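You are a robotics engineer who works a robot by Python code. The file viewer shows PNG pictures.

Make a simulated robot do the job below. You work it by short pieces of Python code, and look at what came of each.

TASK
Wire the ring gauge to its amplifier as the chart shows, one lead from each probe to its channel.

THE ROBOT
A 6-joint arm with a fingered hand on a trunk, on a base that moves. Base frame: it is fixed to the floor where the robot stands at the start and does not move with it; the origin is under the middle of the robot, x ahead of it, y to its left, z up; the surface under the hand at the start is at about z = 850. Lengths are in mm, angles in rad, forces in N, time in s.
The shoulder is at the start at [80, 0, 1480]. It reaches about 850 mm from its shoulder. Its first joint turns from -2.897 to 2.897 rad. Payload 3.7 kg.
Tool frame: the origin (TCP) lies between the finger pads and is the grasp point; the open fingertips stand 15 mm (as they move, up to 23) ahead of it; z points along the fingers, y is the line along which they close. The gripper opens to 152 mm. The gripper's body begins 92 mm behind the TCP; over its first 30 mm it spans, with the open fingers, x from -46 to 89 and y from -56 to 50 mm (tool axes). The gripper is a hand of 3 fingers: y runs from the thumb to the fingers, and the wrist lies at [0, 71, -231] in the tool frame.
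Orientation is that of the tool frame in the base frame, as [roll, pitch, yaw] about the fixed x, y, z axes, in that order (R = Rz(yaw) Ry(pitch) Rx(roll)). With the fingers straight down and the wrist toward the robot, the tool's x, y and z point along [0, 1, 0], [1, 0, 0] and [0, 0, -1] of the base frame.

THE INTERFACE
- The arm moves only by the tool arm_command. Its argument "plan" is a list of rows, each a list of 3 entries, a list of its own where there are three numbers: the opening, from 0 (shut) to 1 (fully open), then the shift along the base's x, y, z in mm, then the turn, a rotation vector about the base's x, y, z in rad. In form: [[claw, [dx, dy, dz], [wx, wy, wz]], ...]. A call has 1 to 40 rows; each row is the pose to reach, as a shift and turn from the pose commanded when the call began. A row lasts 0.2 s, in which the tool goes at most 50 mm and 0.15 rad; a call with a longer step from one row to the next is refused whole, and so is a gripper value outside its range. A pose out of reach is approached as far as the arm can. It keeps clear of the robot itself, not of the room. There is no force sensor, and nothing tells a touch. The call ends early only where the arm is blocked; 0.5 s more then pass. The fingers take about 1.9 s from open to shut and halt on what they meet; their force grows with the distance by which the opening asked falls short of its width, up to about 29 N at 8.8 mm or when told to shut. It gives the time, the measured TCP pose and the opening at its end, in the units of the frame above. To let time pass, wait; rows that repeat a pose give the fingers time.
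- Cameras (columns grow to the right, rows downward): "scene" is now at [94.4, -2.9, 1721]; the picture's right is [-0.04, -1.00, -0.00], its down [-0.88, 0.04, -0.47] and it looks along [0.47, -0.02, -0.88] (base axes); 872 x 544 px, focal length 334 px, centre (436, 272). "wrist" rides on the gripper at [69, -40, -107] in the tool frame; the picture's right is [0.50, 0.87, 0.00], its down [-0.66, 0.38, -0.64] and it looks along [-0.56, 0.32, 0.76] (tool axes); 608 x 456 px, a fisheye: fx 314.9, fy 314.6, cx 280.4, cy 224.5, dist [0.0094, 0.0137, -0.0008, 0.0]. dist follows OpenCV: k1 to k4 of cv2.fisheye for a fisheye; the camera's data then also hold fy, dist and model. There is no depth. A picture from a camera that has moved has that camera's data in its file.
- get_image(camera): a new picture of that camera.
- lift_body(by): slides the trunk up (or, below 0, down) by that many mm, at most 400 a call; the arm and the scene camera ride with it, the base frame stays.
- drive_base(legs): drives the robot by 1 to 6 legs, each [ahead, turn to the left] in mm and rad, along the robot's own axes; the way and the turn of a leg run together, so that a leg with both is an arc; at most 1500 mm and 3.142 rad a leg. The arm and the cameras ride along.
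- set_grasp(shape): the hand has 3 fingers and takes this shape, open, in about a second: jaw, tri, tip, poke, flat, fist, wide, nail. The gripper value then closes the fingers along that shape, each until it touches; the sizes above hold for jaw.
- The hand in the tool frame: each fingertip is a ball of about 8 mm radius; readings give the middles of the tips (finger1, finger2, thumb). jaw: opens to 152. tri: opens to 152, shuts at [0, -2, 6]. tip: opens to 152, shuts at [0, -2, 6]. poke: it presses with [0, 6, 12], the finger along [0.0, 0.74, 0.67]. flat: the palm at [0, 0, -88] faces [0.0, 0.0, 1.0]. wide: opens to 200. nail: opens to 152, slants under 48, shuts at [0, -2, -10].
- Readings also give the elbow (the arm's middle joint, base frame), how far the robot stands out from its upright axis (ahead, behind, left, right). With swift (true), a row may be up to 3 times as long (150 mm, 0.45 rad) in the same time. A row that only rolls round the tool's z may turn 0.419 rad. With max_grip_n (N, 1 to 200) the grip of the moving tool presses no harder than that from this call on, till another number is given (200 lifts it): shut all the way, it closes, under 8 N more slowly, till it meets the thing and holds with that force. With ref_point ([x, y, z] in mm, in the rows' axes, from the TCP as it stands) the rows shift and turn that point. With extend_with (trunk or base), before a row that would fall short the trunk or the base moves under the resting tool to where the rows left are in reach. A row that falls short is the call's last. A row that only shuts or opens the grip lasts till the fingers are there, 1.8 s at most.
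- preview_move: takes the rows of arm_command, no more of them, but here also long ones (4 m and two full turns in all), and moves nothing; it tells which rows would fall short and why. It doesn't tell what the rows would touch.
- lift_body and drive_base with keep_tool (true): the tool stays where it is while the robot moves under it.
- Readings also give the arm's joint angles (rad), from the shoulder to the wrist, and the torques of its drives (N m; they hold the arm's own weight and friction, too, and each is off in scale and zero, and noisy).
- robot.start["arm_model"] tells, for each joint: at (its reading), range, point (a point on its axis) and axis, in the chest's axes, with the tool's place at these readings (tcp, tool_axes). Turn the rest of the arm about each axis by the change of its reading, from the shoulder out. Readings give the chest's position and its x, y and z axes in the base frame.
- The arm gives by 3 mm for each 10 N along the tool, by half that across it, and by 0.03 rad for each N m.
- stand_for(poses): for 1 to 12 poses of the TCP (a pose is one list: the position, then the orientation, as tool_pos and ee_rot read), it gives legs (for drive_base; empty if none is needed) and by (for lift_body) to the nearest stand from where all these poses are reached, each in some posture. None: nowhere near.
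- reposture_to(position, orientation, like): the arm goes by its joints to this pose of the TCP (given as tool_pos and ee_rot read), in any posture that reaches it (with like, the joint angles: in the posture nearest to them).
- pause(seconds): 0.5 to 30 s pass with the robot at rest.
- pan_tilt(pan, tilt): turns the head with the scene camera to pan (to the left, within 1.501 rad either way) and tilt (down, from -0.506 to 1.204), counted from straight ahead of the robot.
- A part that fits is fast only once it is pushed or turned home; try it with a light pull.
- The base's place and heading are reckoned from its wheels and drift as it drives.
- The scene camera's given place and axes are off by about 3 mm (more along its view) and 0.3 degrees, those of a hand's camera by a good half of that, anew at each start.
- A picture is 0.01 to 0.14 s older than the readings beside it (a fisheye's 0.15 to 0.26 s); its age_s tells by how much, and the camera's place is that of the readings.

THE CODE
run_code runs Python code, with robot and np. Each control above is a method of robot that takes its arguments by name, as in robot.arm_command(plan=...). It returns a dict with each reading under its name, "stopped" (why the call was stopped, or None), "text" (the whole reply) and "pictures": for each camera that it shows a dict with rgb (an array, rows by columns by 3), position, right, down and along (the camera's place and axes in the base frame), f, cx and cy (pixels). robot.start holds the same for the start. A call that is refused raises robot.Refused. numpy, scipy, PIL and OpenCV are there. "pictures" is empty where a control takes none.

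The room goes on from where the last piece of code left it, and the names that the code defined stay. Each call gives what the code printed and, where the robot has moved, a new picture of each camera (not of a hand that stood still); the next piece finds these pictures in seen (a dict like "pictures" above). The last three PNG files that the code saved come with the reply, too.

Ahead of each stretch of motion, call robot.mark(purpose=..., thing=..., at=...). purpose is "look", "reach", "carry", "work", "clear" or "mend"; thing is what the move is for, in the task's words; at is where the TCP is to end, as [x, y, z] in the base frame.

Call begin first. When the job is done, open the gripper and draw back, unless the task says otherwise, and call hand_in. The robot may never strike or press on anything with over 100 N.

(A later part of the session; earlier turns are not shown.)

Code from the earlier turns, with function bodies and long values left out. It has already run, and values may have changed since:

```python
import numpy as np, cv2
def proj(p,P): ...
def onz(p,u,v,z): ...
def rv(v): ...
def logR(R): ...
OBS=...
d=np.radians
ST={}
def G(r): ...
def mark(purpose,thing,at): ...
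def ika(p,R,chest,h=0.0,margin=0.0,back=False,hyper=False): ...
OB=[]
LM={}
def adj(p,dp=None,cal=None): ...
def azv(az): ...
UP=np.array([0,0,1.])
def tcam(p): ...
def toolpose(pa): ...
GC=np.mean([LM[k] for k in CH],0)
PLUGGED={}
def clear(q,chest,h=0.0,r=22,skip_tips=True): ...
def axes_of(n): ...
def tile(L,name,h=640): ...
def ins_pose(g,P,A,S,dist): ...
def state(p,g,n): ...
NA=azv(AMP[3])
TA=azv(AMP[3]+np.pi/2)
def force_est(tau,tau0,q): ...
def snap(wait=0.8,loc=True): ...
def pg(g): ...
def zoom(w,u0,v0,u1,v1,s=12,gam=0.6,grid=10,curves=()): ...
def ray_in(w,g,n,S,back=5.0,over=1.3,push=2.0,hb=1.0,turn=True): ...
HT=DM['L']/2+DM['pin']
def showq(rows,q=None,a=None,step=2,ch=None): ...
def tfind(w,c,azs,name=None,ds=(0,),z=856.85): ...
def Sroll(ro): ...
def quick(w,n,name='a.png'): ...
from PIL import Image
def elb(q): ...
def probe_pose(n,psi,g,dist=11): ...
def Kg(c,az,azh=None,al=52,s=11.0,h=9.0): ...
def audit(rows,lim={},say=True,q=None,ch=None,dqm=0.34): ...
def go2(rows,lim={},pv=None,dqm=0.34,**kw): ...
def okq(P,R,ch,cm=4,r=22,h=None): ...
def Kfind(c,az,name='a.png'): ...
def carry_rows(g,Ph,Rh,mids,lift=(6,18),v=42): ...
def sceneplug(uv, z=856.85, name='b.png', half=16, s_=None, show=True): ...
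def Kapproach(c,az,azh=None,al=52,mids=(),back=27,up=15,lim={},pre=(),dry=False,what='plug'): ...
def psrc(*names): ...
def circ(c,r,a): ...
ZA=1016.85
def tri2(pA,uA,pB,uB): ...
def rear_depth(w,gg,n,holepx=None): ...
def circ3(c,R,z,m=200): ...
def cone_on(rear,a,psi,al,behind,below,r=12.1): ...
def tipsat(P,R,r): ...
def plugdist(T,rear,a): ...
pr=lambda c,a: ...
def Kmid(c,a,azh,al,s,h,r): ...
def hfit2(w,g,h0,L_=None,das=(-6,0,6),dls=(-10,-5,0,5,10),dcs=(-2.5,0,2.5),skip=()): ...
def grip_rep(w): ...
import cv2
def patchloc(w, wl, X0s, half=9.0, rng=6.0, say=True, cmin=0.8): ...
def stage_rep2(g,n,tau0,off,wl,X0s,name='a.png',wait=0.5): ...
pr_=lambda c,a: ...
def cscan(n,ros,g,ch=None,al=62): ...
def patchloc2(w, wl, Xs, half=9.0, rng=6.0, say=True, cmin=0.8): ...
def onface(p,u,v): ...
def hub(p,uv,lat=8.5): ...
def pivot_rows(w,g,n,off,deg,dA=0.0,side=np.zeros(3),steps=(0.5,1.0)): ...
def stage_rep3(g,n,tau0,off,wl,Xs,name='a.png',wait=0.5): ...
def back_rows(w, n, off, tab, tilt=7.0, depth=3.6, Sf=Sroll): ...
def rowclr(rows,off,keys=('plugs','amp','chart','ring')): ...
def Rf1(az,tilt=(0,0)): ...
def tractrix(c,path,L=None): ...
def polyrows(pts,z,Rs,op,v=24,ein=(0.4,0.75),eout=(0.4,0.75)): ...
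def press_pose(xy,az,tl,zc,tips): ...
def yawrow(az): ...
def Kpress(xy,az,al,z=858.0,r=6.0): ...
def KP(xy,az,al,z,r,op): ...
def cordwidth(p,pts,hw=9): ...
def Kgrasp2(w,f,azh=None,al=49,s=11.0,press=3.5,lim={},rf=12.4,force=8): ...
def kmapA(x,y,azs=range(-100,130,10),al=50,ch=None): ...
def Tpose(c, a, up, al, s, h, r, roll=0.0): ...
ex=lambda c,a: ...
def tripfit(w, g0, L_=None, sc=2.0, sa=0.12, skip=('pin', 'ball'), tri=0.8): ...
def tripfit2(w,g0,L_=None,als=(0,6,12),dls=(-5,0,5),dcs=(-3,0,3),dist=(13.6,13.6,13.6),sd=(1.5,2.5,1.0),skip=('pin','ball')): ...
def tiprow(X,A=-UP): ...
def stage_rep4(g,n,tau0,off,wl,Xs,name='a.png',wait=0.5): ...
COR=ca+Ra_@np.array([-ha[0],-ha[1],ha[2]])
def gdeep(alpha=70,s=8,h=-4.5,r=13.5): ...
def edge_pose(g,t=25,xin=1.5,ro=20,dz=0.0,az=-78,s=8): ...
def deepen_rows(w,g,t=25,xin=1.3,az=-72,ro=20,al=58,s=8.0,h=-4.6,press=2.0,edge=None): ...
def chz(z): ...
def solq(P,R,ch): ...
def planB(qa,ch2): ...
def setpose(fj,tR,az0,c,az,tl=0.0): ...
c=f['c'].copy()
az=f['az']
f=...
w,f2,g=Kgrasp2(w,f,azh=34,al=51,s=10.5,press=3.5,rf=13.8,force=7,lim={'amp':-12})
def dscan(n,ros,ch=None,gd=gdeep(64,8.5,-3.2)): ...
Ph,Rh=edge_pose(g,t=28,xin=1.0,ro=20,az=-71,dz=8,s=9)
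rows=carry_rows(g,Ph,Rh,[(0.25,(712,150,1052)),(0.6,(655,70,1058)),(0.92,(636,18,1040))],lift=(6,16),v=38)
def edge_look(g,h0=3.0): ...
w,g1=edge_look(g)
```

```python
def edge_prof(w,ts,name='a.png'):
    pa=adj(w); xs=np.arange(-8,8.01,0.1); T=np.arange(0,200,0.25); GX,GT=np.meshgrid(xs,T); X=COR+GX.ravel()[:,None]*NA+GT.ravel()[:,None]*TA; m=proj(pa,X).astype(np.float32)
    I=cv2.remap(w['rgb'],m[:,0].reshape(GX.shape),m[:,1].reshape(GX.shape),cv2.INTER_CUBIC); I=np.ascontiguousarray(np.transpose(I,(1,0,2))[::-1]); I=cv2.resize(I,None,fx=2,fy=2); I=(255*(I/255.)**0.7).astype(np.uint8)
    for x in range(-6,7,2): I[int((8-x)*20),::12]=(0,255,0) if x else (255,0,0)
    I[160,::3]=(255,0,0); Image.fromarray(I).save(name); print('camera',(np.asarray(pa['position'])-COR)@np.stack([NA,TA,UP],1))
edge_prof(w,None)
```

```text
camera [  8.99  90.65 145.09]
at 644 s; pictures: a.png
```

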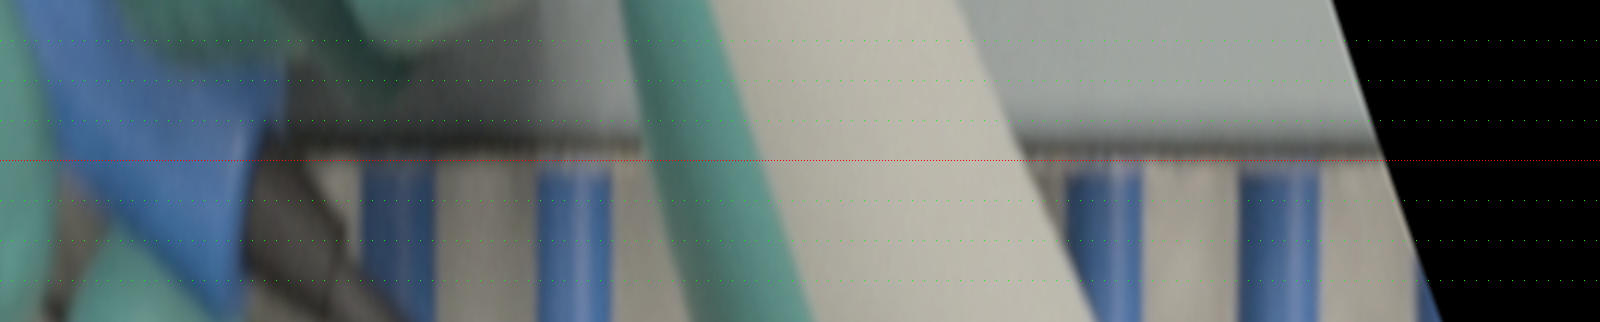

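```python
def deepen(w,g1,t=28,xin=1.3,az=-72,ro=20,press=2.2,h=-4.8,what='plug'):
    rows,cc,A=deepen_rows(w,g1,t=t,xin=xin,az=az,ro=ro,press=press,h=h); tau0=ST['r']['joint torques']; audit(rows,{'amp':-7},say=False)
    mark('work',what+': slide the fingers deeper round it',rows[-1][0])
    go2(rows[:2],{'amp':-7},max_grip_n=7); go2(rows[2:],{'amp':-7},max_grip_n=3)
    w=snap(); grip_rep(w); print('force',force_est(ST['r']['joint torques'],tau0,ST['q'])); tp,tR=toolpose(adj(w)); print('cmd-tool',ST['cp']-tp)
    L_=[]; f=tfind(w,cc,(az-8,az,az+8),L_,ds=(-3,0,3),z=ZA); print(f,cc); u_=rv(f['a']*d(ro))@UP
    fg=(w['tips']@tR.T+tp-f['c'])@np.stack([f['a'],np.cross(u_,f['a']),u_],1); print('fingers',fg.ravel(),'s %.1f h %.1f'%(fg[1:,0].mean()+12.85,fg[1:,2].mean()))
    tile(L_,'a.png',h=480); return w,f
w,f=deepen(w,g1,xin=1.75,what="spare lead's plug")
```

```text
rows 2 q end [-0.21  0.22  1.78 -0.35 -1.05  2.42] q5 -1.06..-1.05 q6 2.41..2.42 elbow 0.61 {'amp': (3, 27, 1)}
rows 5 q end [-0.28  0.19  1.67 -0.59 -0.9   2.49] q5 -1.03..-0.90 q6 2.42..2.49 elbow 0.58 {'amp': (-4, 22, 4)}
gap 16.7 r [12.1  14.73 14.8 ] z [5.6 5.7 4.9] half 13.03
force [-0.13  0.09 -6.29]
cmd-tool [-0.03 -0.4  -3.83]
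{'c': array([ 655.58,   36.97, 1016.85]), 'a': array([ 0.36, -0.93,  0.  ]), 'n': 48, 'inl': 33.45475366391626, 'rms': 0.5, 'az': -68.7534924199394, 'sd': array([0.2, 0.4])} [ 655.46   37.49 1016.85]
fingers [  5.47  -1.49  14.37  -4.61 -13.5   -1.85  -4.28  12.55  -1.88] s 8.4 h -1.9
at 646 s; pictures: scene, wrist, a.png
```

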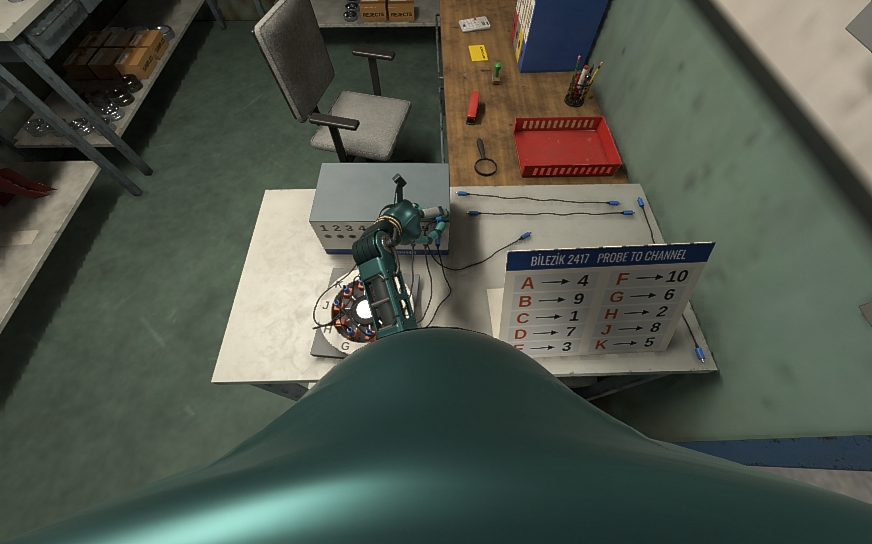

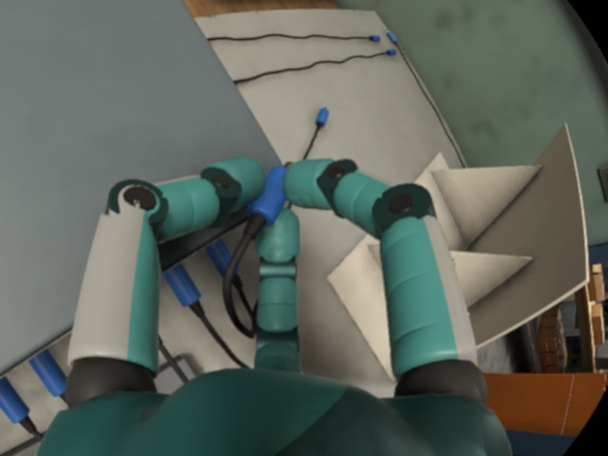

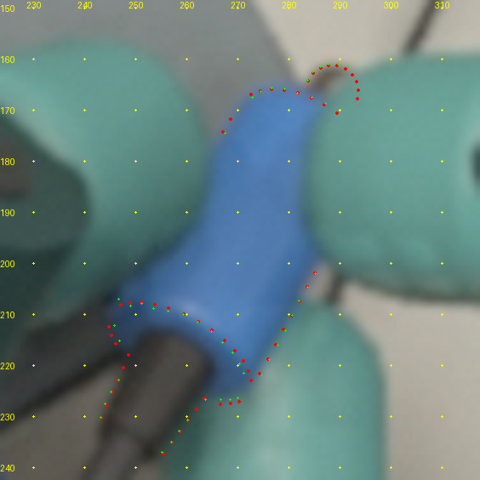

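```python
def from_edge(Ph,Rh,mids,gd,v=42,ro=20,az=-72):
    Pa,Ra=ST['cp'].copy(),ST['cR'].copy(); cg0=ST['cg']; ST['cg']=G(12.2); u_=rv(azv(d(az))*d(ro))@UP
    try: rows=[(Pa-u_*0.8,Ra,G(12.2))]+carry_rows(gd,Ph,Rh,mids,lift=(6,15),v=v)
    finally: ST['cg']=cg0
    return rows
gd=gdeep(65,8.5,-3.2); psi=-80; SD=azv(d(psi)); Ph,Rh=probe_pose('D',psi,gd,15)
rows=from_edge(Ph,Rh,[(0.2,(625,30,1040)),(0.55,(545,105,1005)),(0.9,(478,158,940))],gd); showq(rows); audit(rows,{'amp':-7})
mark('carry','plug to probe D',Ph); go2(rows,{'amp':-7},max_grip_n=8)
def hole_look(n,g,wl=None,Xs=None,als=(-6,0,6),half=60):
    w=snap(); print([o[1] for o in OB if o[0] is w])
    if wl is not None: patchloc2(w,wl,Xs)
    grip_rep(w); L_=[]; g=tripfit2(w,g,L_,als=als); state(w,g,n); nn=axes_of(n)[2]
    m=proj(adj(w),LM[n]); L_.append(zoom(w,m[0]-half,m[1]-half,m[0]+half,m[1]+half,s=5 if half>45 else 7,gam=0.6,curves=[(proj(adj(w),circ(LM[n],r_,nn)),(0,255,0)) for r_ in (3,8.6)])); tile(L_,'a.png',h=600); return w,g
w,g=hole_look('D',gd)
```

```text
0 [ 651.   41. 1019.] [-0.28  0.19  1.67 -0.59 -0.9   2.48] z [ 0.4 -0.8 -0.5] 
2 [ 651.   41. 1034.] [-0.28  0.2   1.72 -0.57 -0.95  2.44] z [ 0.4 -0.8 -0.5] 
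4 [ 628.   45. 1053.] [-0.24  0.13  1.95 -0.38 -1.01  2.45] z [ 0.5 -0.6 -0.6] 
6 [ 589.   66. 1048.] [-0.19  0.03  2.15 -0.13 -1.11  2.46] z [ 0.5 -0.4 -0.8] 
8 [ 544.  102. 1034.] [-0.14 -0.06  2.28  0.14 -1.2   2.46] z [ 0.5 -0.2 -0.9] 
10 [ 518.  134. 1015.] [-0.06 -0.07  2.28  0.4  -1.29  2.47] z [ 0.4 -0.  -0.9] 
12 [491. 150. 986.] [ 0.04 -0.07  2.19  0.63 -1.37  2.48] z [ 0.2  0.2 -1. ] 
14 [469. 160. 956.] [ 0.14 -0.05  2.03  0.82 -1.44  2.48] z [ 0.   0.3 -0.9] 
16 [471. 160. 940.] [ 0.19  0.01  1.88  0.9  -1.47  2.48] z [-0.1  0.4 -0.9] 
rows 17 q end [ 0.19  0.01  1.88  0.9  -1.47  2.48] q5 -1.47..-0.90 q6 2.44..2.48 elbow 0.30 {'amp': (-4, 22, 0), 'ring': (27, 17, 16)}
rows 17 q end [ 0.19  0.01  1.88  0.9  -1.47  2.48] q5 -1.47..-0.90 q6 2.44..2.48 elbow 0.30 {'amp': (-4, 22, 0), 'ring': (27, 17, 16)}
['C', 'D']
gap 15.1 r [ 8.58 15.12 14.8 ] z [4.2 6.2 4.9] half 12.72
scores [(37.6, 61), (37.4, 61), (37.4, 61), (37.3, 61), (37.3, 61), (37.2, 61)]
c [-3.07 -1.63  9.57] a [0.44 0.2  0.88] tip [ 6.8   2.83 29.18] rms 0.46 45 alpha 61.1 fing [  1.08  -0.17  13.14  -5.96 -12.12  -2.77  -5.31  13.26  -1.12]
[1.1 1.2]
tip: depth -14.39  right 0.07  down/near -0.45 | tilt 3.3 -3.5 deg | cmd-tool [ 0.34  0.83 -0.5 ]
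at 651 s; pictures: scene, wrist, a.png
```

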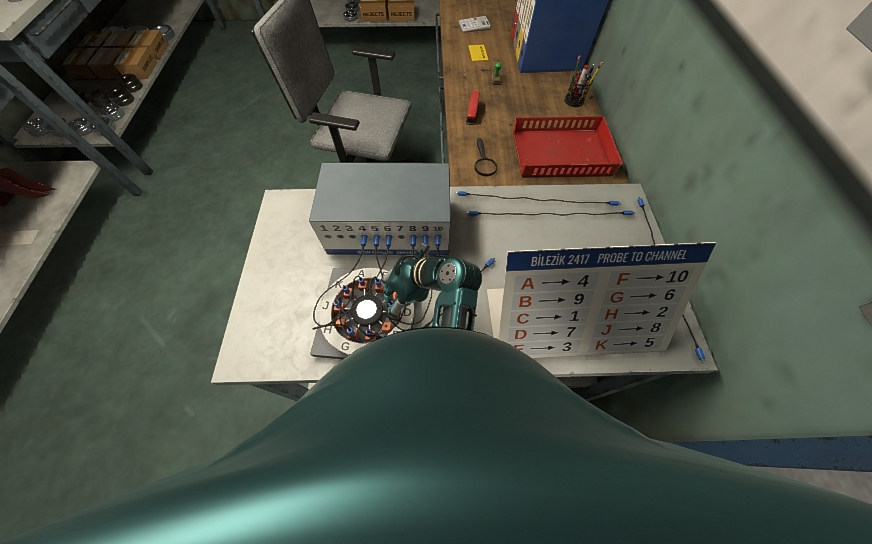

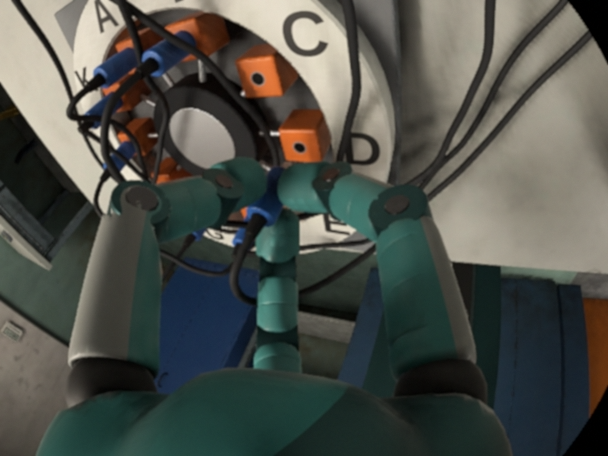

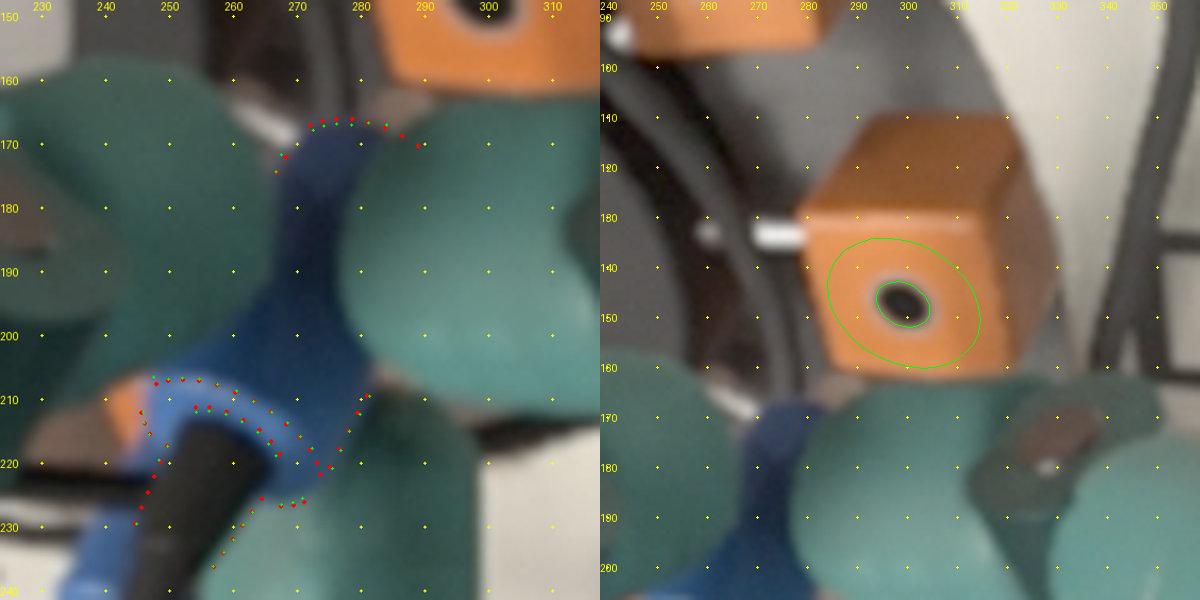

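```python
def close_in(w,g,n,S,dist=4.5,lim={}):
    A=-axes_of(n)[2]; tp,tR=toolpose(adj(w)); off=ST['cp']-tp; P,R=ins_pose(g,LM[n],A,S,dist); Rc=R@tR.T@ST['cR']; P=P+off*0.85; Pa,Ra=ST['cp'].copy(),ST['cR'].copy(); dR=logR(Rc@Ra.T)
    k=max(1,int(np.ceil(np.linalg.norm(dR)/0.14))); us=(0.45,0.85,1.0)
    rows=[(Pa+(P-Pa)*u,rv(dR*min(1,u*1.6))@Ra,ST['cg']) for u in us]
    go2(rows,{**{'amp':0,'ring':0},**lim},max_grip_n=8)
wl=w; Xs=[(LM['C'],UP),(LM['C']+(LM['C']-GC)*[1,1,0]/np.linalg.norm((LM['C']-GC)[:2])*28-UP*2,UP)]
close_in(w,g,'D',SD); w,g=hole_look('D',g,wl,Xs,als=(-3,0,4),half=40)
```

```text
rows 3 q end [ 0.22  0.04  1.77  0.95 -1.49  2.48] q5 -1.49..-1.49 q6 2.48..2.49 elbow 0.42 {'ring': (16, 17, 2)}
['C', 'D']
[513.1 171.4 896.3] corr 0.99 [0.25 1.25]
[525.7 146.4 894.3] corr 0.99 [0.5  1.25]
loc ['C', 'D', '_0', '_1'] [-0.36 -0.94 -0.2 ] [-1.   1.2 -0.6] res [0.13 0.2  0.17 0.33]
gap 15.0 r [ 8.58 14.73 14.8 ] z [4.2 6.3 4.9] half 13.04
scores [(42.1, 61), (42.0, 61), (41.9, 61), (41.9, 61), (41.9, 61), (41.8, 61)]
c [-2.96 -1.78  9.78] a [0.45 0.19 0.87] tip [ 7.06  2.39 29.38] rms 0.39 46 alpha 61.0 fing [  0.87  -0.36  13.23  -5.39 -12.91  -1.08  -5.33  13.17  -1.03]
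[1.1 1.3]
tip: depth -3.68  right -0.53  down/near 0.20 | tilt -0.0 -0.8 deg | cmd-tool [0.95 0.29 0.18]
at 657 s; pictures: scene, wrist, a.png
```

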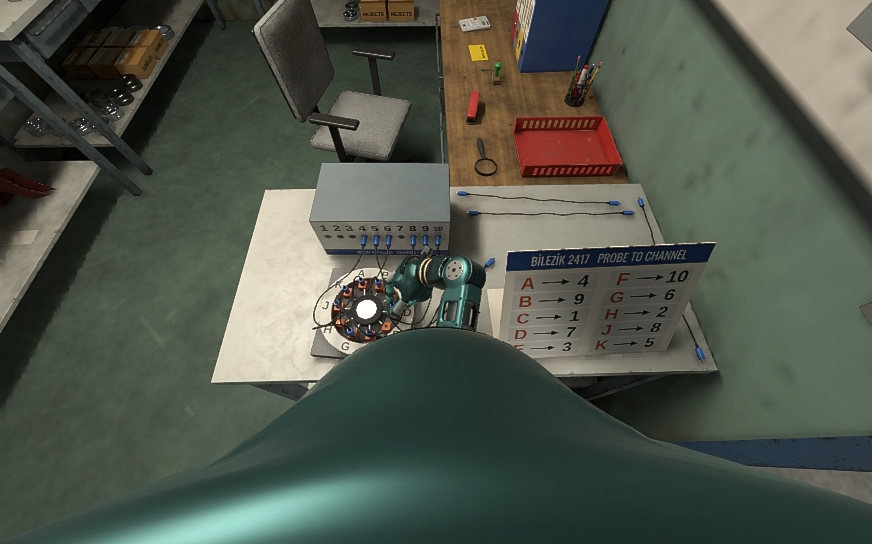

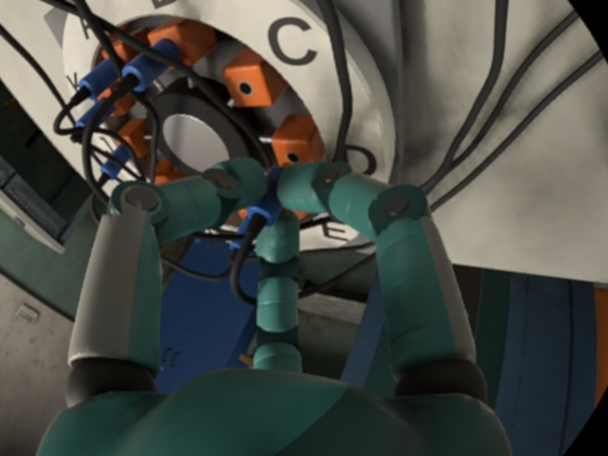

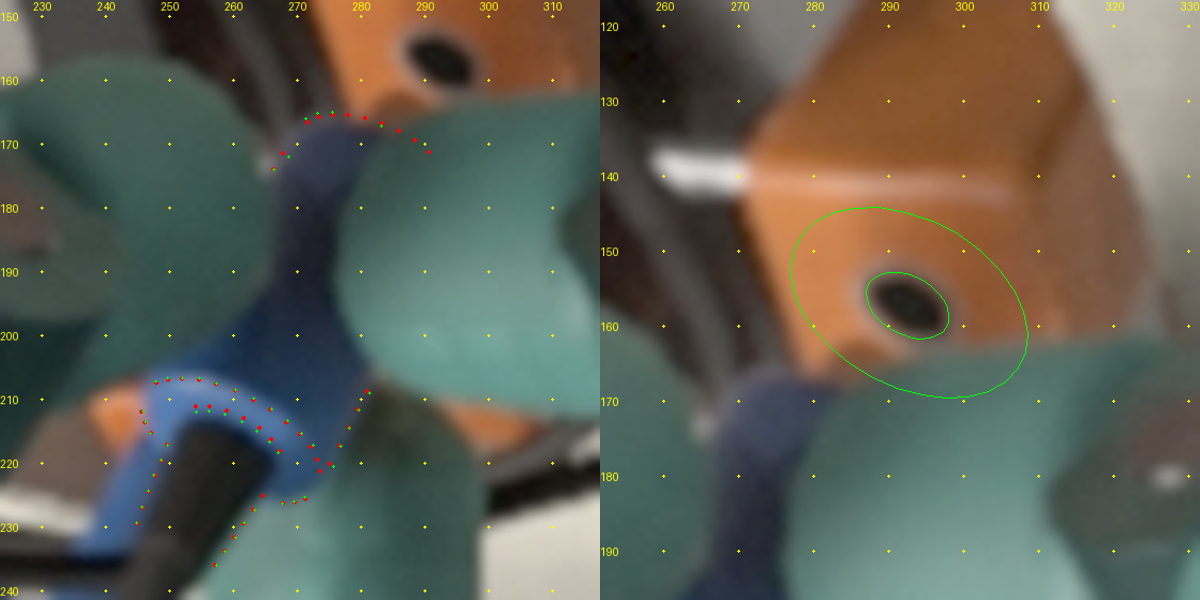

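```python
tc=tcam(w); b=g['c']+g['a']*(HT-2.55); m=proj(tc,b); rr=2.55*315/np.linalg.norm(b-tc['position']); print(m,rr); th=np.linspace(0,2*np.pi,40)
zoom(w,262,148,306,184,s=20,gam=0.6,curves=[(m+rr*np.stack([np.cos(th),np.sin(th)],1),(0,255,0))],grid=5).save('a.png')
```

```text
[287.19 165.86] 5.108005257992028
at 657 s; pictures: a.png
```

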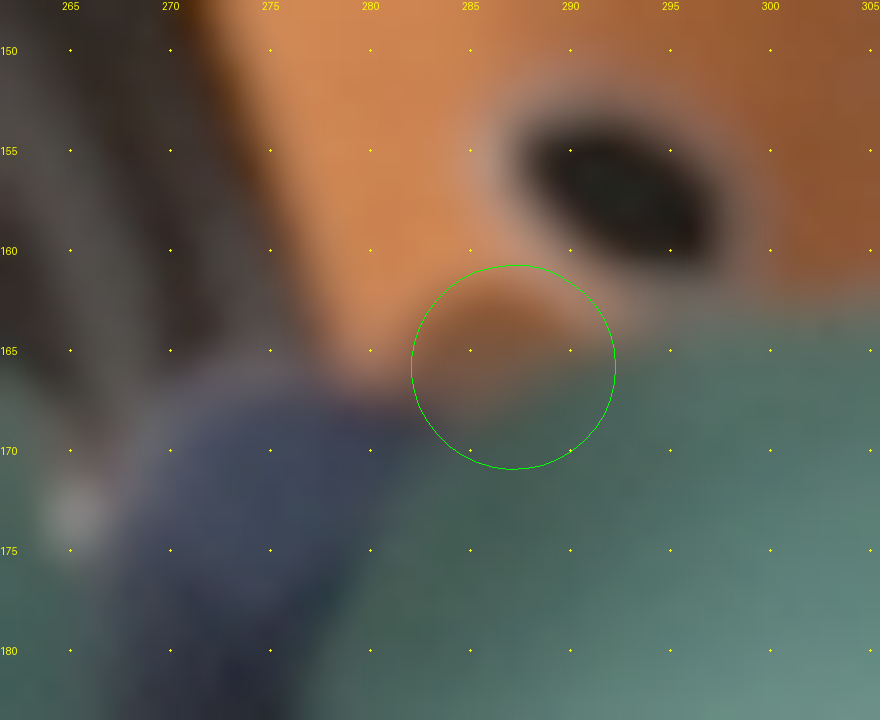

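```python
def start_in(w,g,n,S,wl,Xs,push=4.0,lim={}):
    rows=ray_in(w,g,n,S,back=3,over=0.6,push=push); tau0=ST['r']['joint torques']; off=ST['cp']-toolpose(adj(w))[0]
    mark('work','plug into '+('channel '+n[1:] if n[0]=='s' else 'probe '+n),rows[-1][0]); go2(rows,{**{'amp':-3,'ring':-3},**lim},pv=False,max_grip_n=9)
    w,gg=stage_rep4(g,n,tau0,off,wl,Xs); return w,gg,tau0,off
def push_on(gg,n,S,steps,tau0,off,wl,Xs,cap=13,lim={}):
    A=-axes_of(n)[2]; Pa,Ra=ST['cp'].copy(),ST['cR'].copy()
    go2([(Pa+A*x-S*y,Ra,ST['cg']) for x,y in steps],{**{'amp':-12,'ring':-12,'plugs':0},**lim},pv=False,max_grip_n=cap); return stage_rep4(gg,n,tau0,off,wl,Xs)
wl=w; w,gg,tau0,off=start_in(w,g,'D',SD,wl,Xs)
```

```text
ray [-0.58  0.53 -0.63] turn [-0.   0.8 -0. ]
rows 5 q end [ 0.21  0.05  1.73  0.95 -1.47  2.46] q5 -1.49..-1.47 q6 2.46..2.48 elbow 0.44 {'ring': (6, 17, 4)}
dp [ 0.45 -0.07 -0.27] force [3.11 0.1  0.74] lag [ 1.6  -0.5   0.64]
gap 14.0 r [ 8.32 14.76 13.4 ] z [3.6 6.4 5.7] half 12.10
fingers from hole [-17.8   13.24  -2.7  -24.01  -0.01  12.06 -22.42  -2.6  -11.95]
scores [(40.5, 61), (40.5, 61), (40.5, 61), (40.5, 61), (40.5, 61), (40.4, 61)]
c [-3.82 -1.41 10.45] a [0.44 0.21 0.87] tip [ 6.12  3.21 29.98] rms 0.32 42 alpha 60.7 fing [  0.08   0.87  14.11  -5.95 -11.51  -1.46  -4.83  12.61   0.12]
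[1.  1.3]
slip 0.3
tip: depth 4.56  right -0.35  down/near 1.01 | tilt 0.4 1.1 deg | cmd-tool [ 0.31  0.79 -1.42]
at 659 s; pictures: scene, wrist, a.png
```

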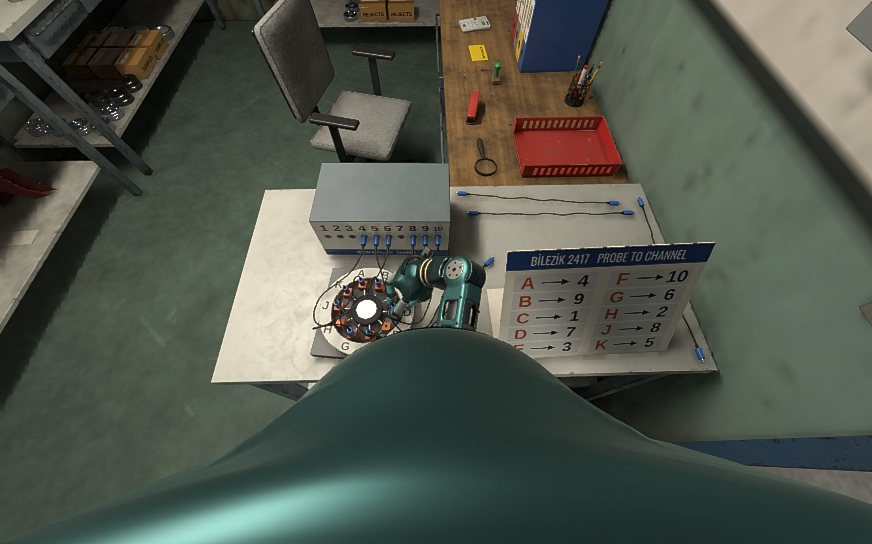

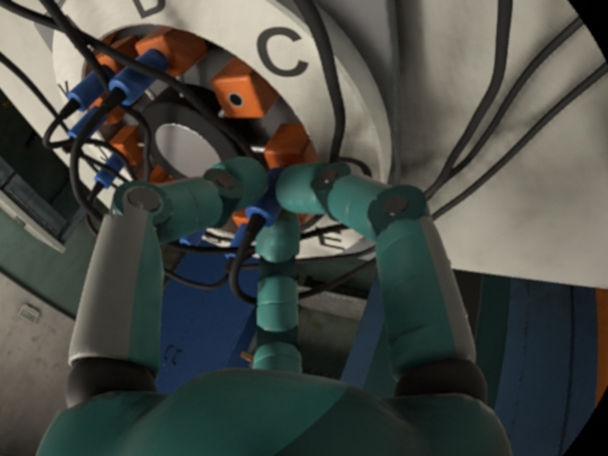

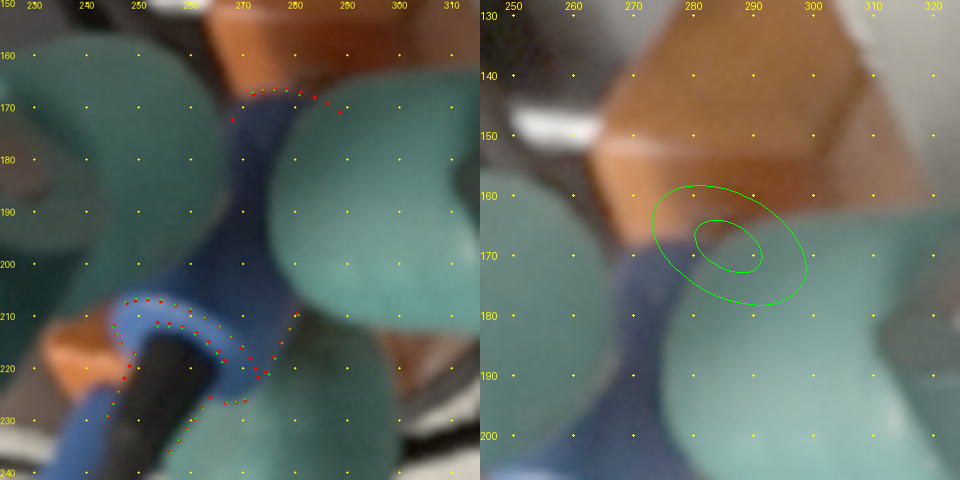

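```python
w,gg=push_on(gg,'D',SD,((2.5,0.7),(5.5,1.1),(8.5,1.2)),tau0,off,wl,Xs,cap=12)
```

```text
rows 3 q end [ 0.21  0.04  1.7   0.95 -1.45  2.44] q5 -1.46..-1.45 q6 2.44..2.45 elbow 0.43 {'gauge': (22, 17, 2), 'ring': (-2, 17, 2)}
dp [-0.33 -0.7  -0.24] force [ 7.64 -3.07  0.55] lag [ 5.15 -2.17  1.14]
gap 14.2 r [ 8.32 13.88 14.3 ] z [3.6 5.3 5.3] half 12.35
fingers from hole [-12.85  13.73  -3.01 -19.3    2.15  11.24 -18.01  -2.45 -13.  ]
scores [(38.3, 62), (38.3, 62), (38.3, 62), (38.3, 62), (38.3, 62), (38.2, 62)]
c [-4.05 -1.72  9.34] a [0.42 0.21 0.88] tip [ 5.44  2.98 29.08] rms 0.31 41 alpha 61.8 fing [  0.95   0.69  13.9   -4.95 -11.55  -0.03  -4.4   13.16  -0.38]
[1.1 1.4]
slip -1.1
tip: depth 8.38  right -0.01  down/near 0.73 | tilt -0.4 1.8 deg | cmd-tool [-0.19  2.45 -4.97]
at 660 s; pictures: scene, wrist, a.png
```

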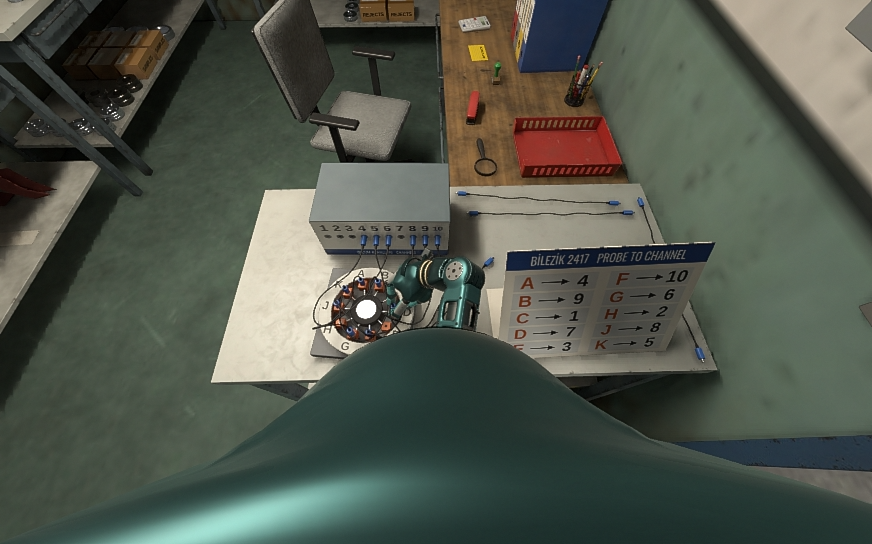

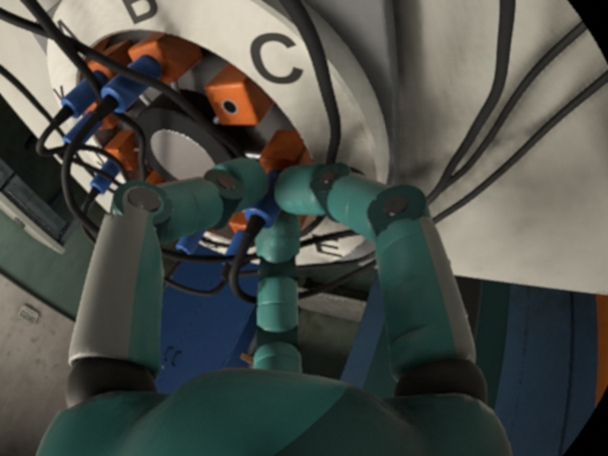

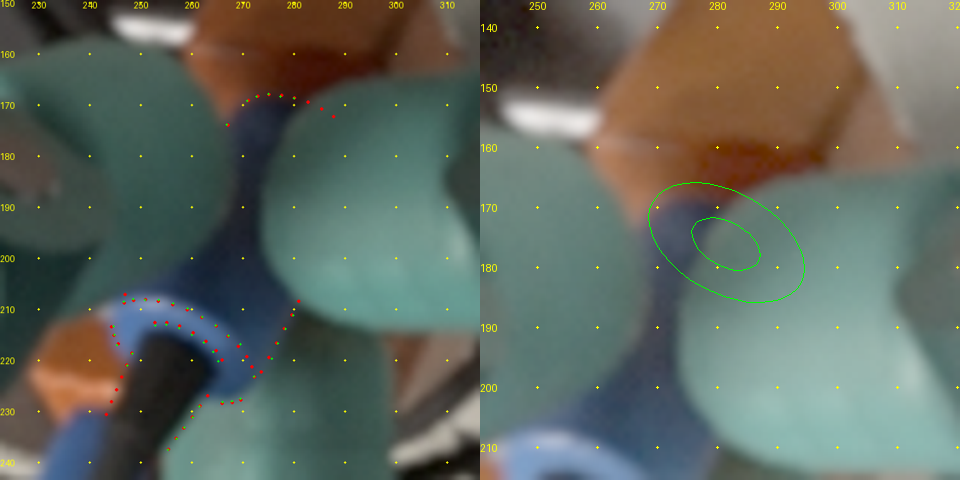

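```python
w,gg=push_on(gg,'D',SD,((2.5,0.0),(5.0,-0.2),(6.5,-0.3)),tau0,off,wl,Xs,cap=14,lim={'ring':-14})
```

```text
rows 3 q end [ 0.21  0.04  1.67  0.95 -1.43  2.41] q5 -1.44..-1.43 q6 2.41..2.42 elbow 0.43 {'gauge': (15, 17, 2), 'ring': (-9, 17, 2)}
dp [-0.28 -0.82 -0.74] force [17.7  -3.09 -0.07] lag [ 8.65 -2.28  0.92]
gap 14.3 r [ 7.29 13.88 14.3 ] z [1.3 5.3 5.3] half 12.35
fingers from hole [-12.34  14.3   -3.02 -16.32   2.56  11.4  -15.08  -2.04 -12.85]
scores [(38.1, 61), (38.1, 61), (38.1, 61), (38.1, 61), (38.1, 61), (38.1, 61)]
c [-4.61 -2.09  8.47] a [0.43 0.2  0.88] tip [ 5.09  2.47 28.14] rms 0.34 42 alpha 61.4 fing [ -0.39   0.67  14.26  -3.99 -11.58   0.17  -3.19  13.11  -0.19]
[1.1 1.5]
slip -1.1
tip: depth 10.27  right 0.18  down/near 0.55 | tilt -0.5 1.2 deg | cmd-tool [ 0.03  2.57 -8.47]
at 661 s; pictures: scene, wrist, a.png
```

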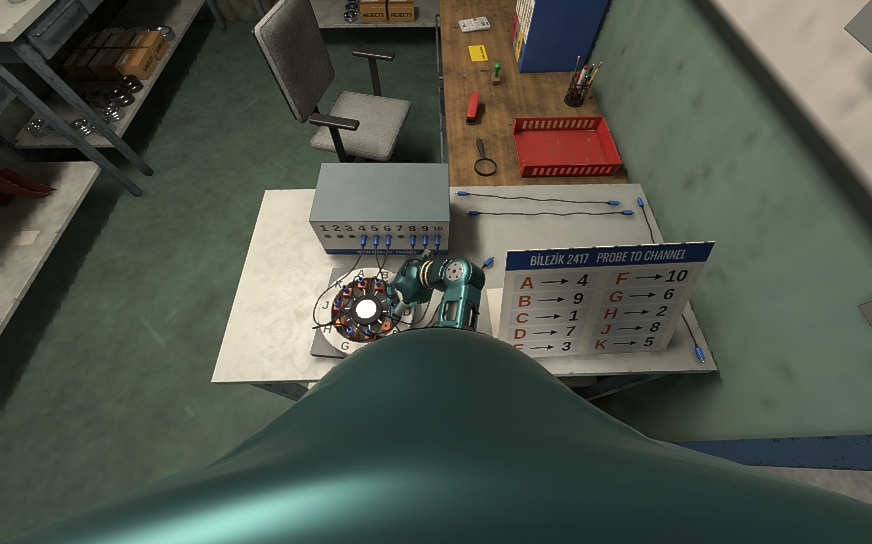

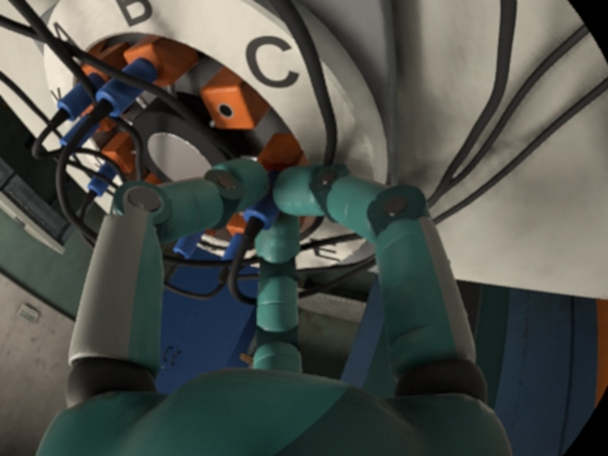

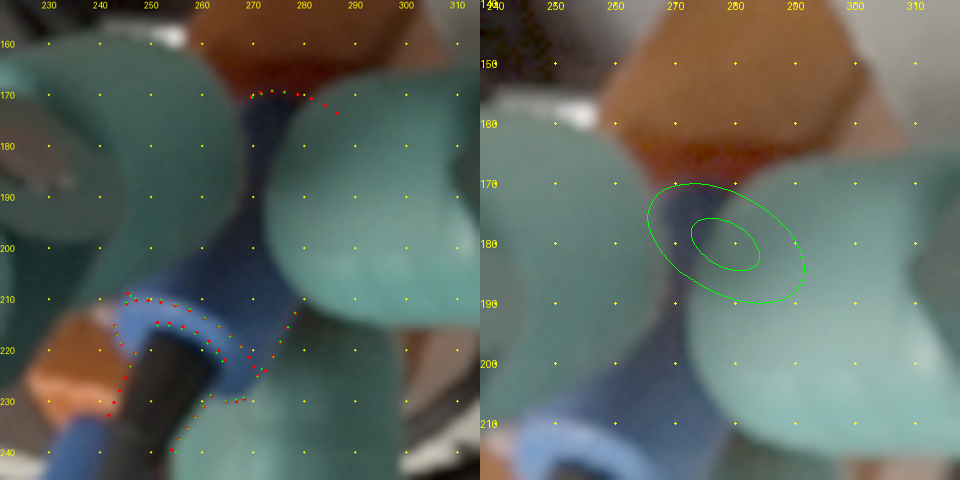

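```python
def release(n,off,back=38,r=20,up=0.0,lim={}):
    A=-axes_of(n)[2]; Pa,Ra=ST['cp'].copy(),ST['cR'].copy(); tp=toolpose(adj(w))[0]; lag=Pa-tp-off; z=Ra[:,2]; P1=Pa-lag*0.95
    rows=[(Pa-lag*0.45,Ra,G(14)),(P1,Ra,G(r)),(P1-A*5-z*2,Ra,G(r)),(P1-A*8-z*back*0.45+UP*up*0.5,Ra,G(r)),(P1-A*9-z*back+UP*up,Ra,G(r))]
    mark('clear','plug in '+('channel '+n[1:] if n[0]=='s' else 'probe '+n),rows[-1][0]); go2(rows,{**{'amp':-12,'ring':-12,'plugs':0},**lim},pv=False,max_grip_n=12)
release('D',off,back=42,up=8); w=snap(); print([o[1] for o in OB if o[0] is w]); hh=quick(w,'D'); PLUGGED['D']=(LM['D'].copy(),UP.copy())
c,az,s_=sceneplug((488,263)); zoom(s_,400,210,540,330,s=8,gam=0.9,grid=10).save('b.png')
```

```text
rows 5 q end [ 0.26  0.11  1.84  0.96 -1.61  2.57] q5 -1.61..-1.44 q6 2.43..2.57 elbow 0.44 {'gauge': (18, 17, 0), 'ring': (-6, 17, 0)}
['C']
D: tip depth 9.6 right -0.0 down -0.1; tilt right 0.0 down -1.3; rms 0.30 n 70 [0.8 1. ]
scene plug [602.7 -77.4 856.8] az -9
at 663 s; pictures: scene, wrist, a.png, b.png
```

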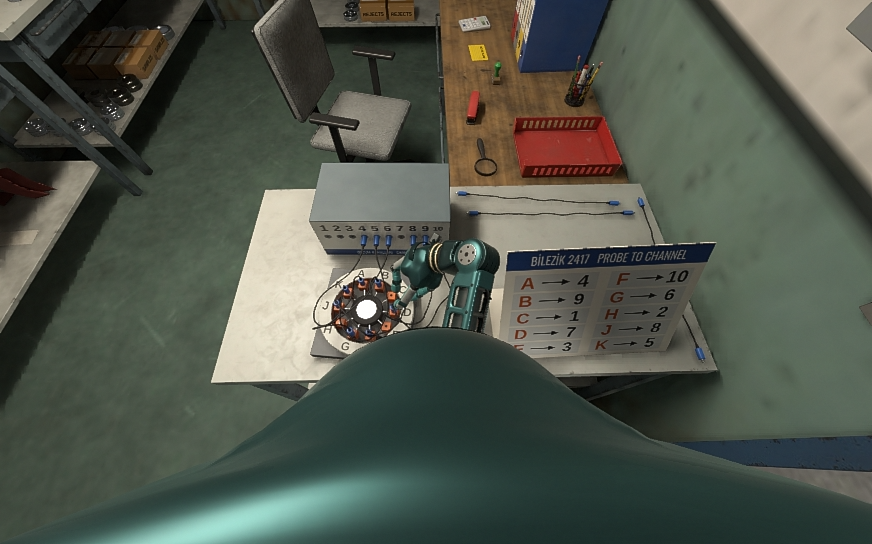

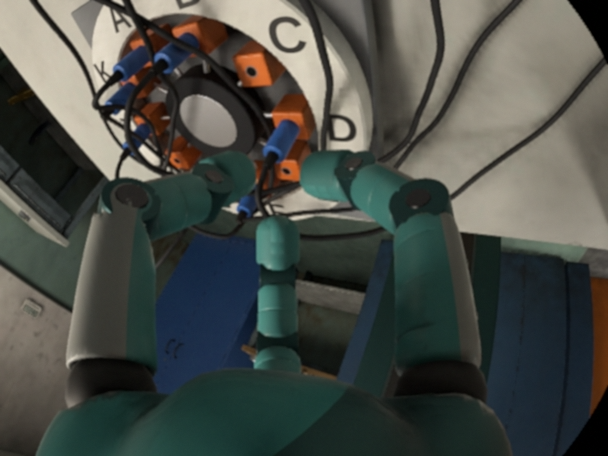

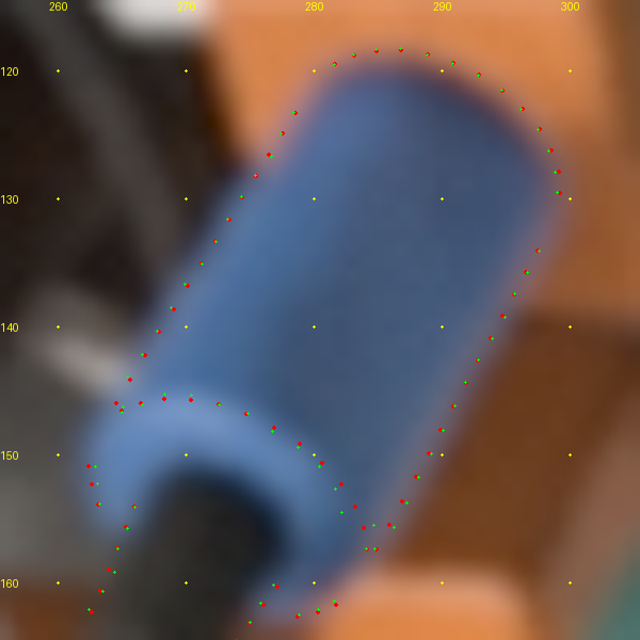

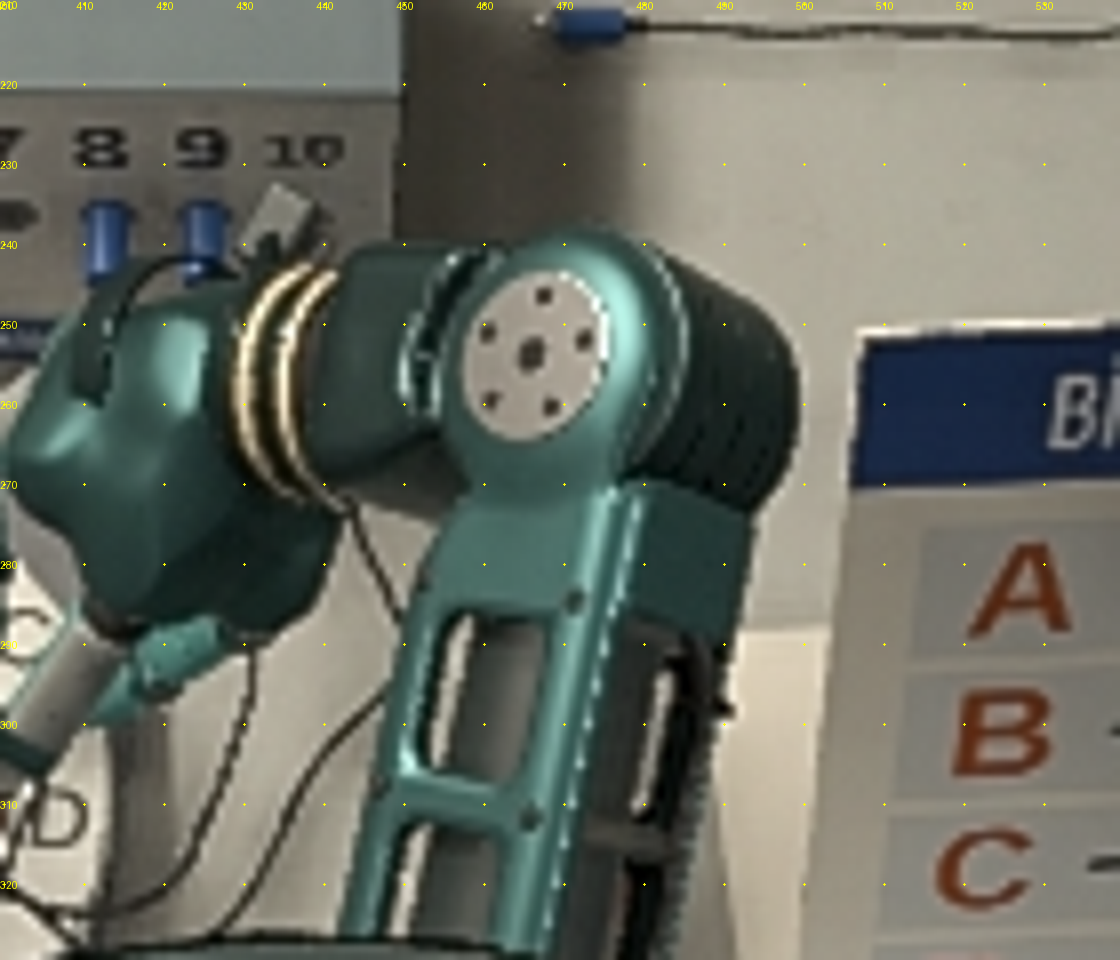

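```python
c=onz(s_,488.6,263.3,856.85); az=-52; print(c, clear(ST['q'],ST['chest'],ST['h'])['chart'])
for azh in (-45,-52,-60,-68):
    P,R=Kg(c,az,azh,51); q=okq(P,R,ST['chest'],cm=-50); print(azh,None if q is None else (np.round(q,2),{k:v for k,v in clear(q,ST['chest'],ST['h']).items() if v[0]<60}))
mids=((0.3,(505,105,1005),G(22)),(0.7,(570,-20,965),G(22)))
rows=Kapproach(c,az,-55,50,mids=mids,dry=True)
```

```text
[611.6  -97.62 856.85] (41, 13)
-45 (array([ 0.32,  0.11,  1.41,  0.45, -0.89,  1.04]), {'amp': (15, 34), 'chart': (7, 13), 'table': (14, 24), 'plugs': (32, 34)})
-52 (array([ 0.26,  0.12,  1.39,  0.31, -0.82,  1.27]), {'amp': (8, 34), 'chart': (25, 13), 'table': (14, 24), 'plugs': (30, 35)})
-60 (array([ 0.19,  0.15,  1.36,  0.12, -0.76,  1.55]), {'amp': (5, 34), 'chart': (46, 13), 'table': (14, 24), 'plugs': (29, 35)})
-68 (array([ 0.13,  0.19,  1.31, -0.07, -0.74,  1.83]), {'amp': (-2, 35), 'table': (14, 24), 'plugs': (19, 32)})
0 [479. 138. 971.] [ 0.26  0.08  1.9   0.95 -1.6   2.54] z [-0.1  0.4 -0.9] 
2 [479. 139. 988.] [ 0.22 -0.01  2.09  0.88 -1.54  2.45] z [ 0.1  0.3 -0.9] 
4 [ 492.  122. 1001.] [ 0.19 -0.07  2.22  0.78 -1.46  2.31] z [ 0.3  0.2 -0.9] 
6 [ 523.   79. 1002.] [ 0.19 -0.07  2.21  0.66 -1.35  2.13] z [ 0.4 -0.  -0.9] 
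8 [554.  18. 981.] [ 0.21 -0.04  2.08  0.52 -1.23  1.93] z [ 0.4 -0.2 -0.9] 
10 [576. -34. 957.] [ 0.22 -0.    1.91  0.38 -1.11  1.73] z [ 0.4 -0.4 -0.8] 
12 [592. -69. 924.] [ 0.21  0.05  1.71  0.25 -1.    1.55] z [ 0.4 -0.6 -0.7] 
14 [599. -80. 904.] [ 0.2   0.08  1.58  0.19 -0.94  1.46] z [ 0.4 -0.6 -0.6] 
rows 15 q end [ 0.2   0.08  1.58  0.19 -0.94  1.46] q5 -1.60..-0.94 q6 1.46..2.54 elbow 0.31 {'amp': (6, 34, 14), 'plugs': (29, 24, 11)}
at 663 s; pictures: none, as the robot has not moved
```

```python
w,f=Kapproach(c,az,-52,50,mids=mids,what="free plug of probe D's lead",lim={'chart':20})
```

```text
rows 15 q end [ 0.23  0.07  1.6   0.26 -0.96  1.37] q5 -1.60..-0.96 q6 1.37..2.54 elbow 0.31 {'amp': (11, 34, 14), 'plugs': (29, 24, 11)}
{'c': array([610.1 , -95.02, 856.85]), 'a': array([ 0.5 , -0.87,  0.  ]), 'n': 0, 'inl': 0, 'rms': 9, 'D': {'R': 6.85, 'L': 25.7, 'pin': 9.55, 'pr': 2.55, 'rl': 10.0, 'r0': 4.0, 'r1': 2.85}, 'az': np.float64(-59.99999999999999)} cmd-tool [-1.35  0.32  0.32]
Traceback (most recent call last):
  File "code531", line 1, in <module>
    w,f=Kapproach(c,az,-52,50,mids=mids,what="free plug of probe D's lead",lim={'chart':20})
        ~~~~~~~~~^^^^^^^^^^^^^^^^^^^^^^^^^^^^^^^^^^^^^^^^^^^^^^^^^^^^^^^^^^^^^^^^^^^^^^^^^^^
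  File "code232", line 11, in Kapproach
    mark('reach',what,Pk); go2(rows,lim,max_grip_n=29); return Kfind(c,az)
                                                               ~~~~~^^^^^^
  File "code220", line 9, in Kfind
    w=snap(); L_=[]; f=tfind(w,c[:2],(az-8,az,az+8),L_,ds=(-3,0,3),z=c[2]); print(f,'cmd-tool',ST['cp']-toolpose(adj(w))[0]); tile(L_,name,h=420); return w,f
                                                                                                                              ~~~~^^^^^^^^^^^^^^^
ValueError: cannot write empty image
at 667 s; pictures: scene, wrist
```

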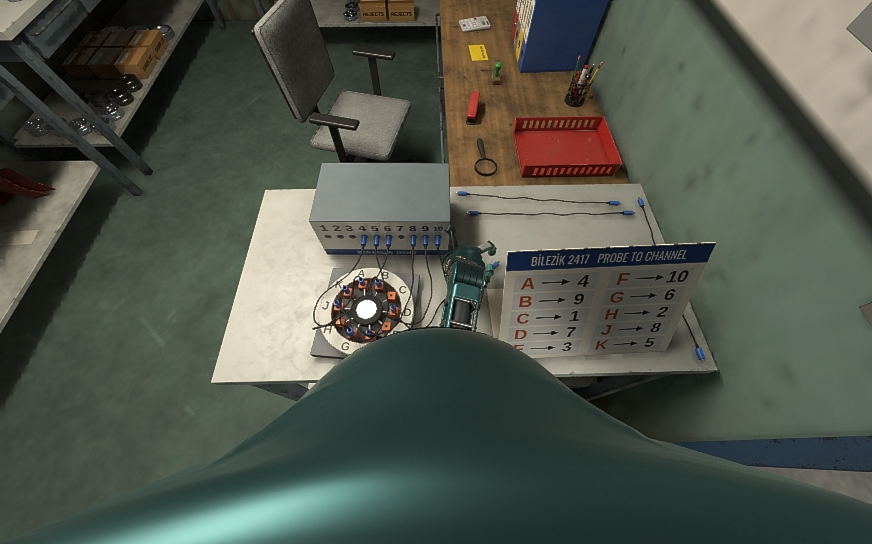

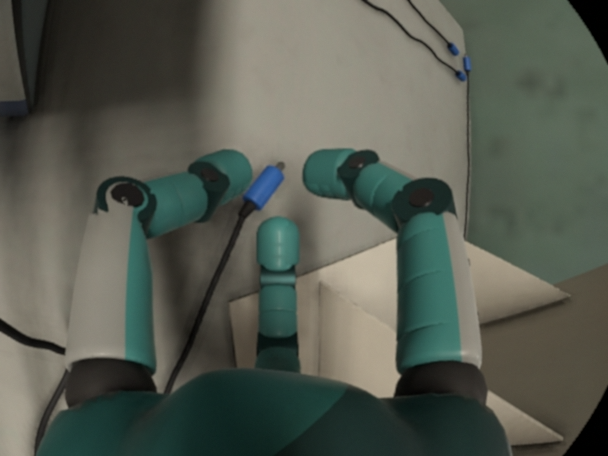

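```python
w=snap(); c=onz(adj(w),264,187,856.85); print(c); w,f=Kfind(c,-52)
for azh in (f['az']+6,f['az'],f['az']-6):
    P,R=Kg(f['c'],f['az'],azh,51); q=okq(P,R,ST['chest'],cm=-50); print(azh,None if q is None else (np.round(q,2),{k:v for k,v in clear(q,ST['chest'],ST['h']).items() if v[0]<60}))
```

```text
[ 602.73 -110.83  856.85]
{'c': array([ 602.39, -110.03,  856.85]), 'a': array([ 0.65, -0.76,  0.  ]), 'n': 79, 'inl': 75.51169774080796, 'rms': 0.3, 'az': -49.27323199650618, 'sd': array([0.1, 0.4])} cmd-tool [-1.35  0.32  0.32]
-43.27323199650618 (array([ 0.38,  0.1 ,  1.42,  0.5 , -0.93,  0.94]), {'amp': (32, 34), 'chart': (-10, 13), 'table': (14, 24), 'stand': (45, 29), 'plugs': (44, 34)})
-49.27323199650618 (array([ 0.33,  0.1 ,  1.42,  0.4 , -0.86,  1.12]), {'amp': (26, 34), 'chart': (5, 13), 'table': (14, 24), 'stand': (52, 29), 'plugs': (44, 35)})
-55.27323199650618 (array([ 0.27,  0.11,  1.4 ,  0.27, -0.81,  1.32]), {'amp': (22, 34), 'chart': (21, 13), 'table': (14, 24), 'stand': (58, 28), 'plugs': (41, 35)})
at 667 s; pictures: a.png
```

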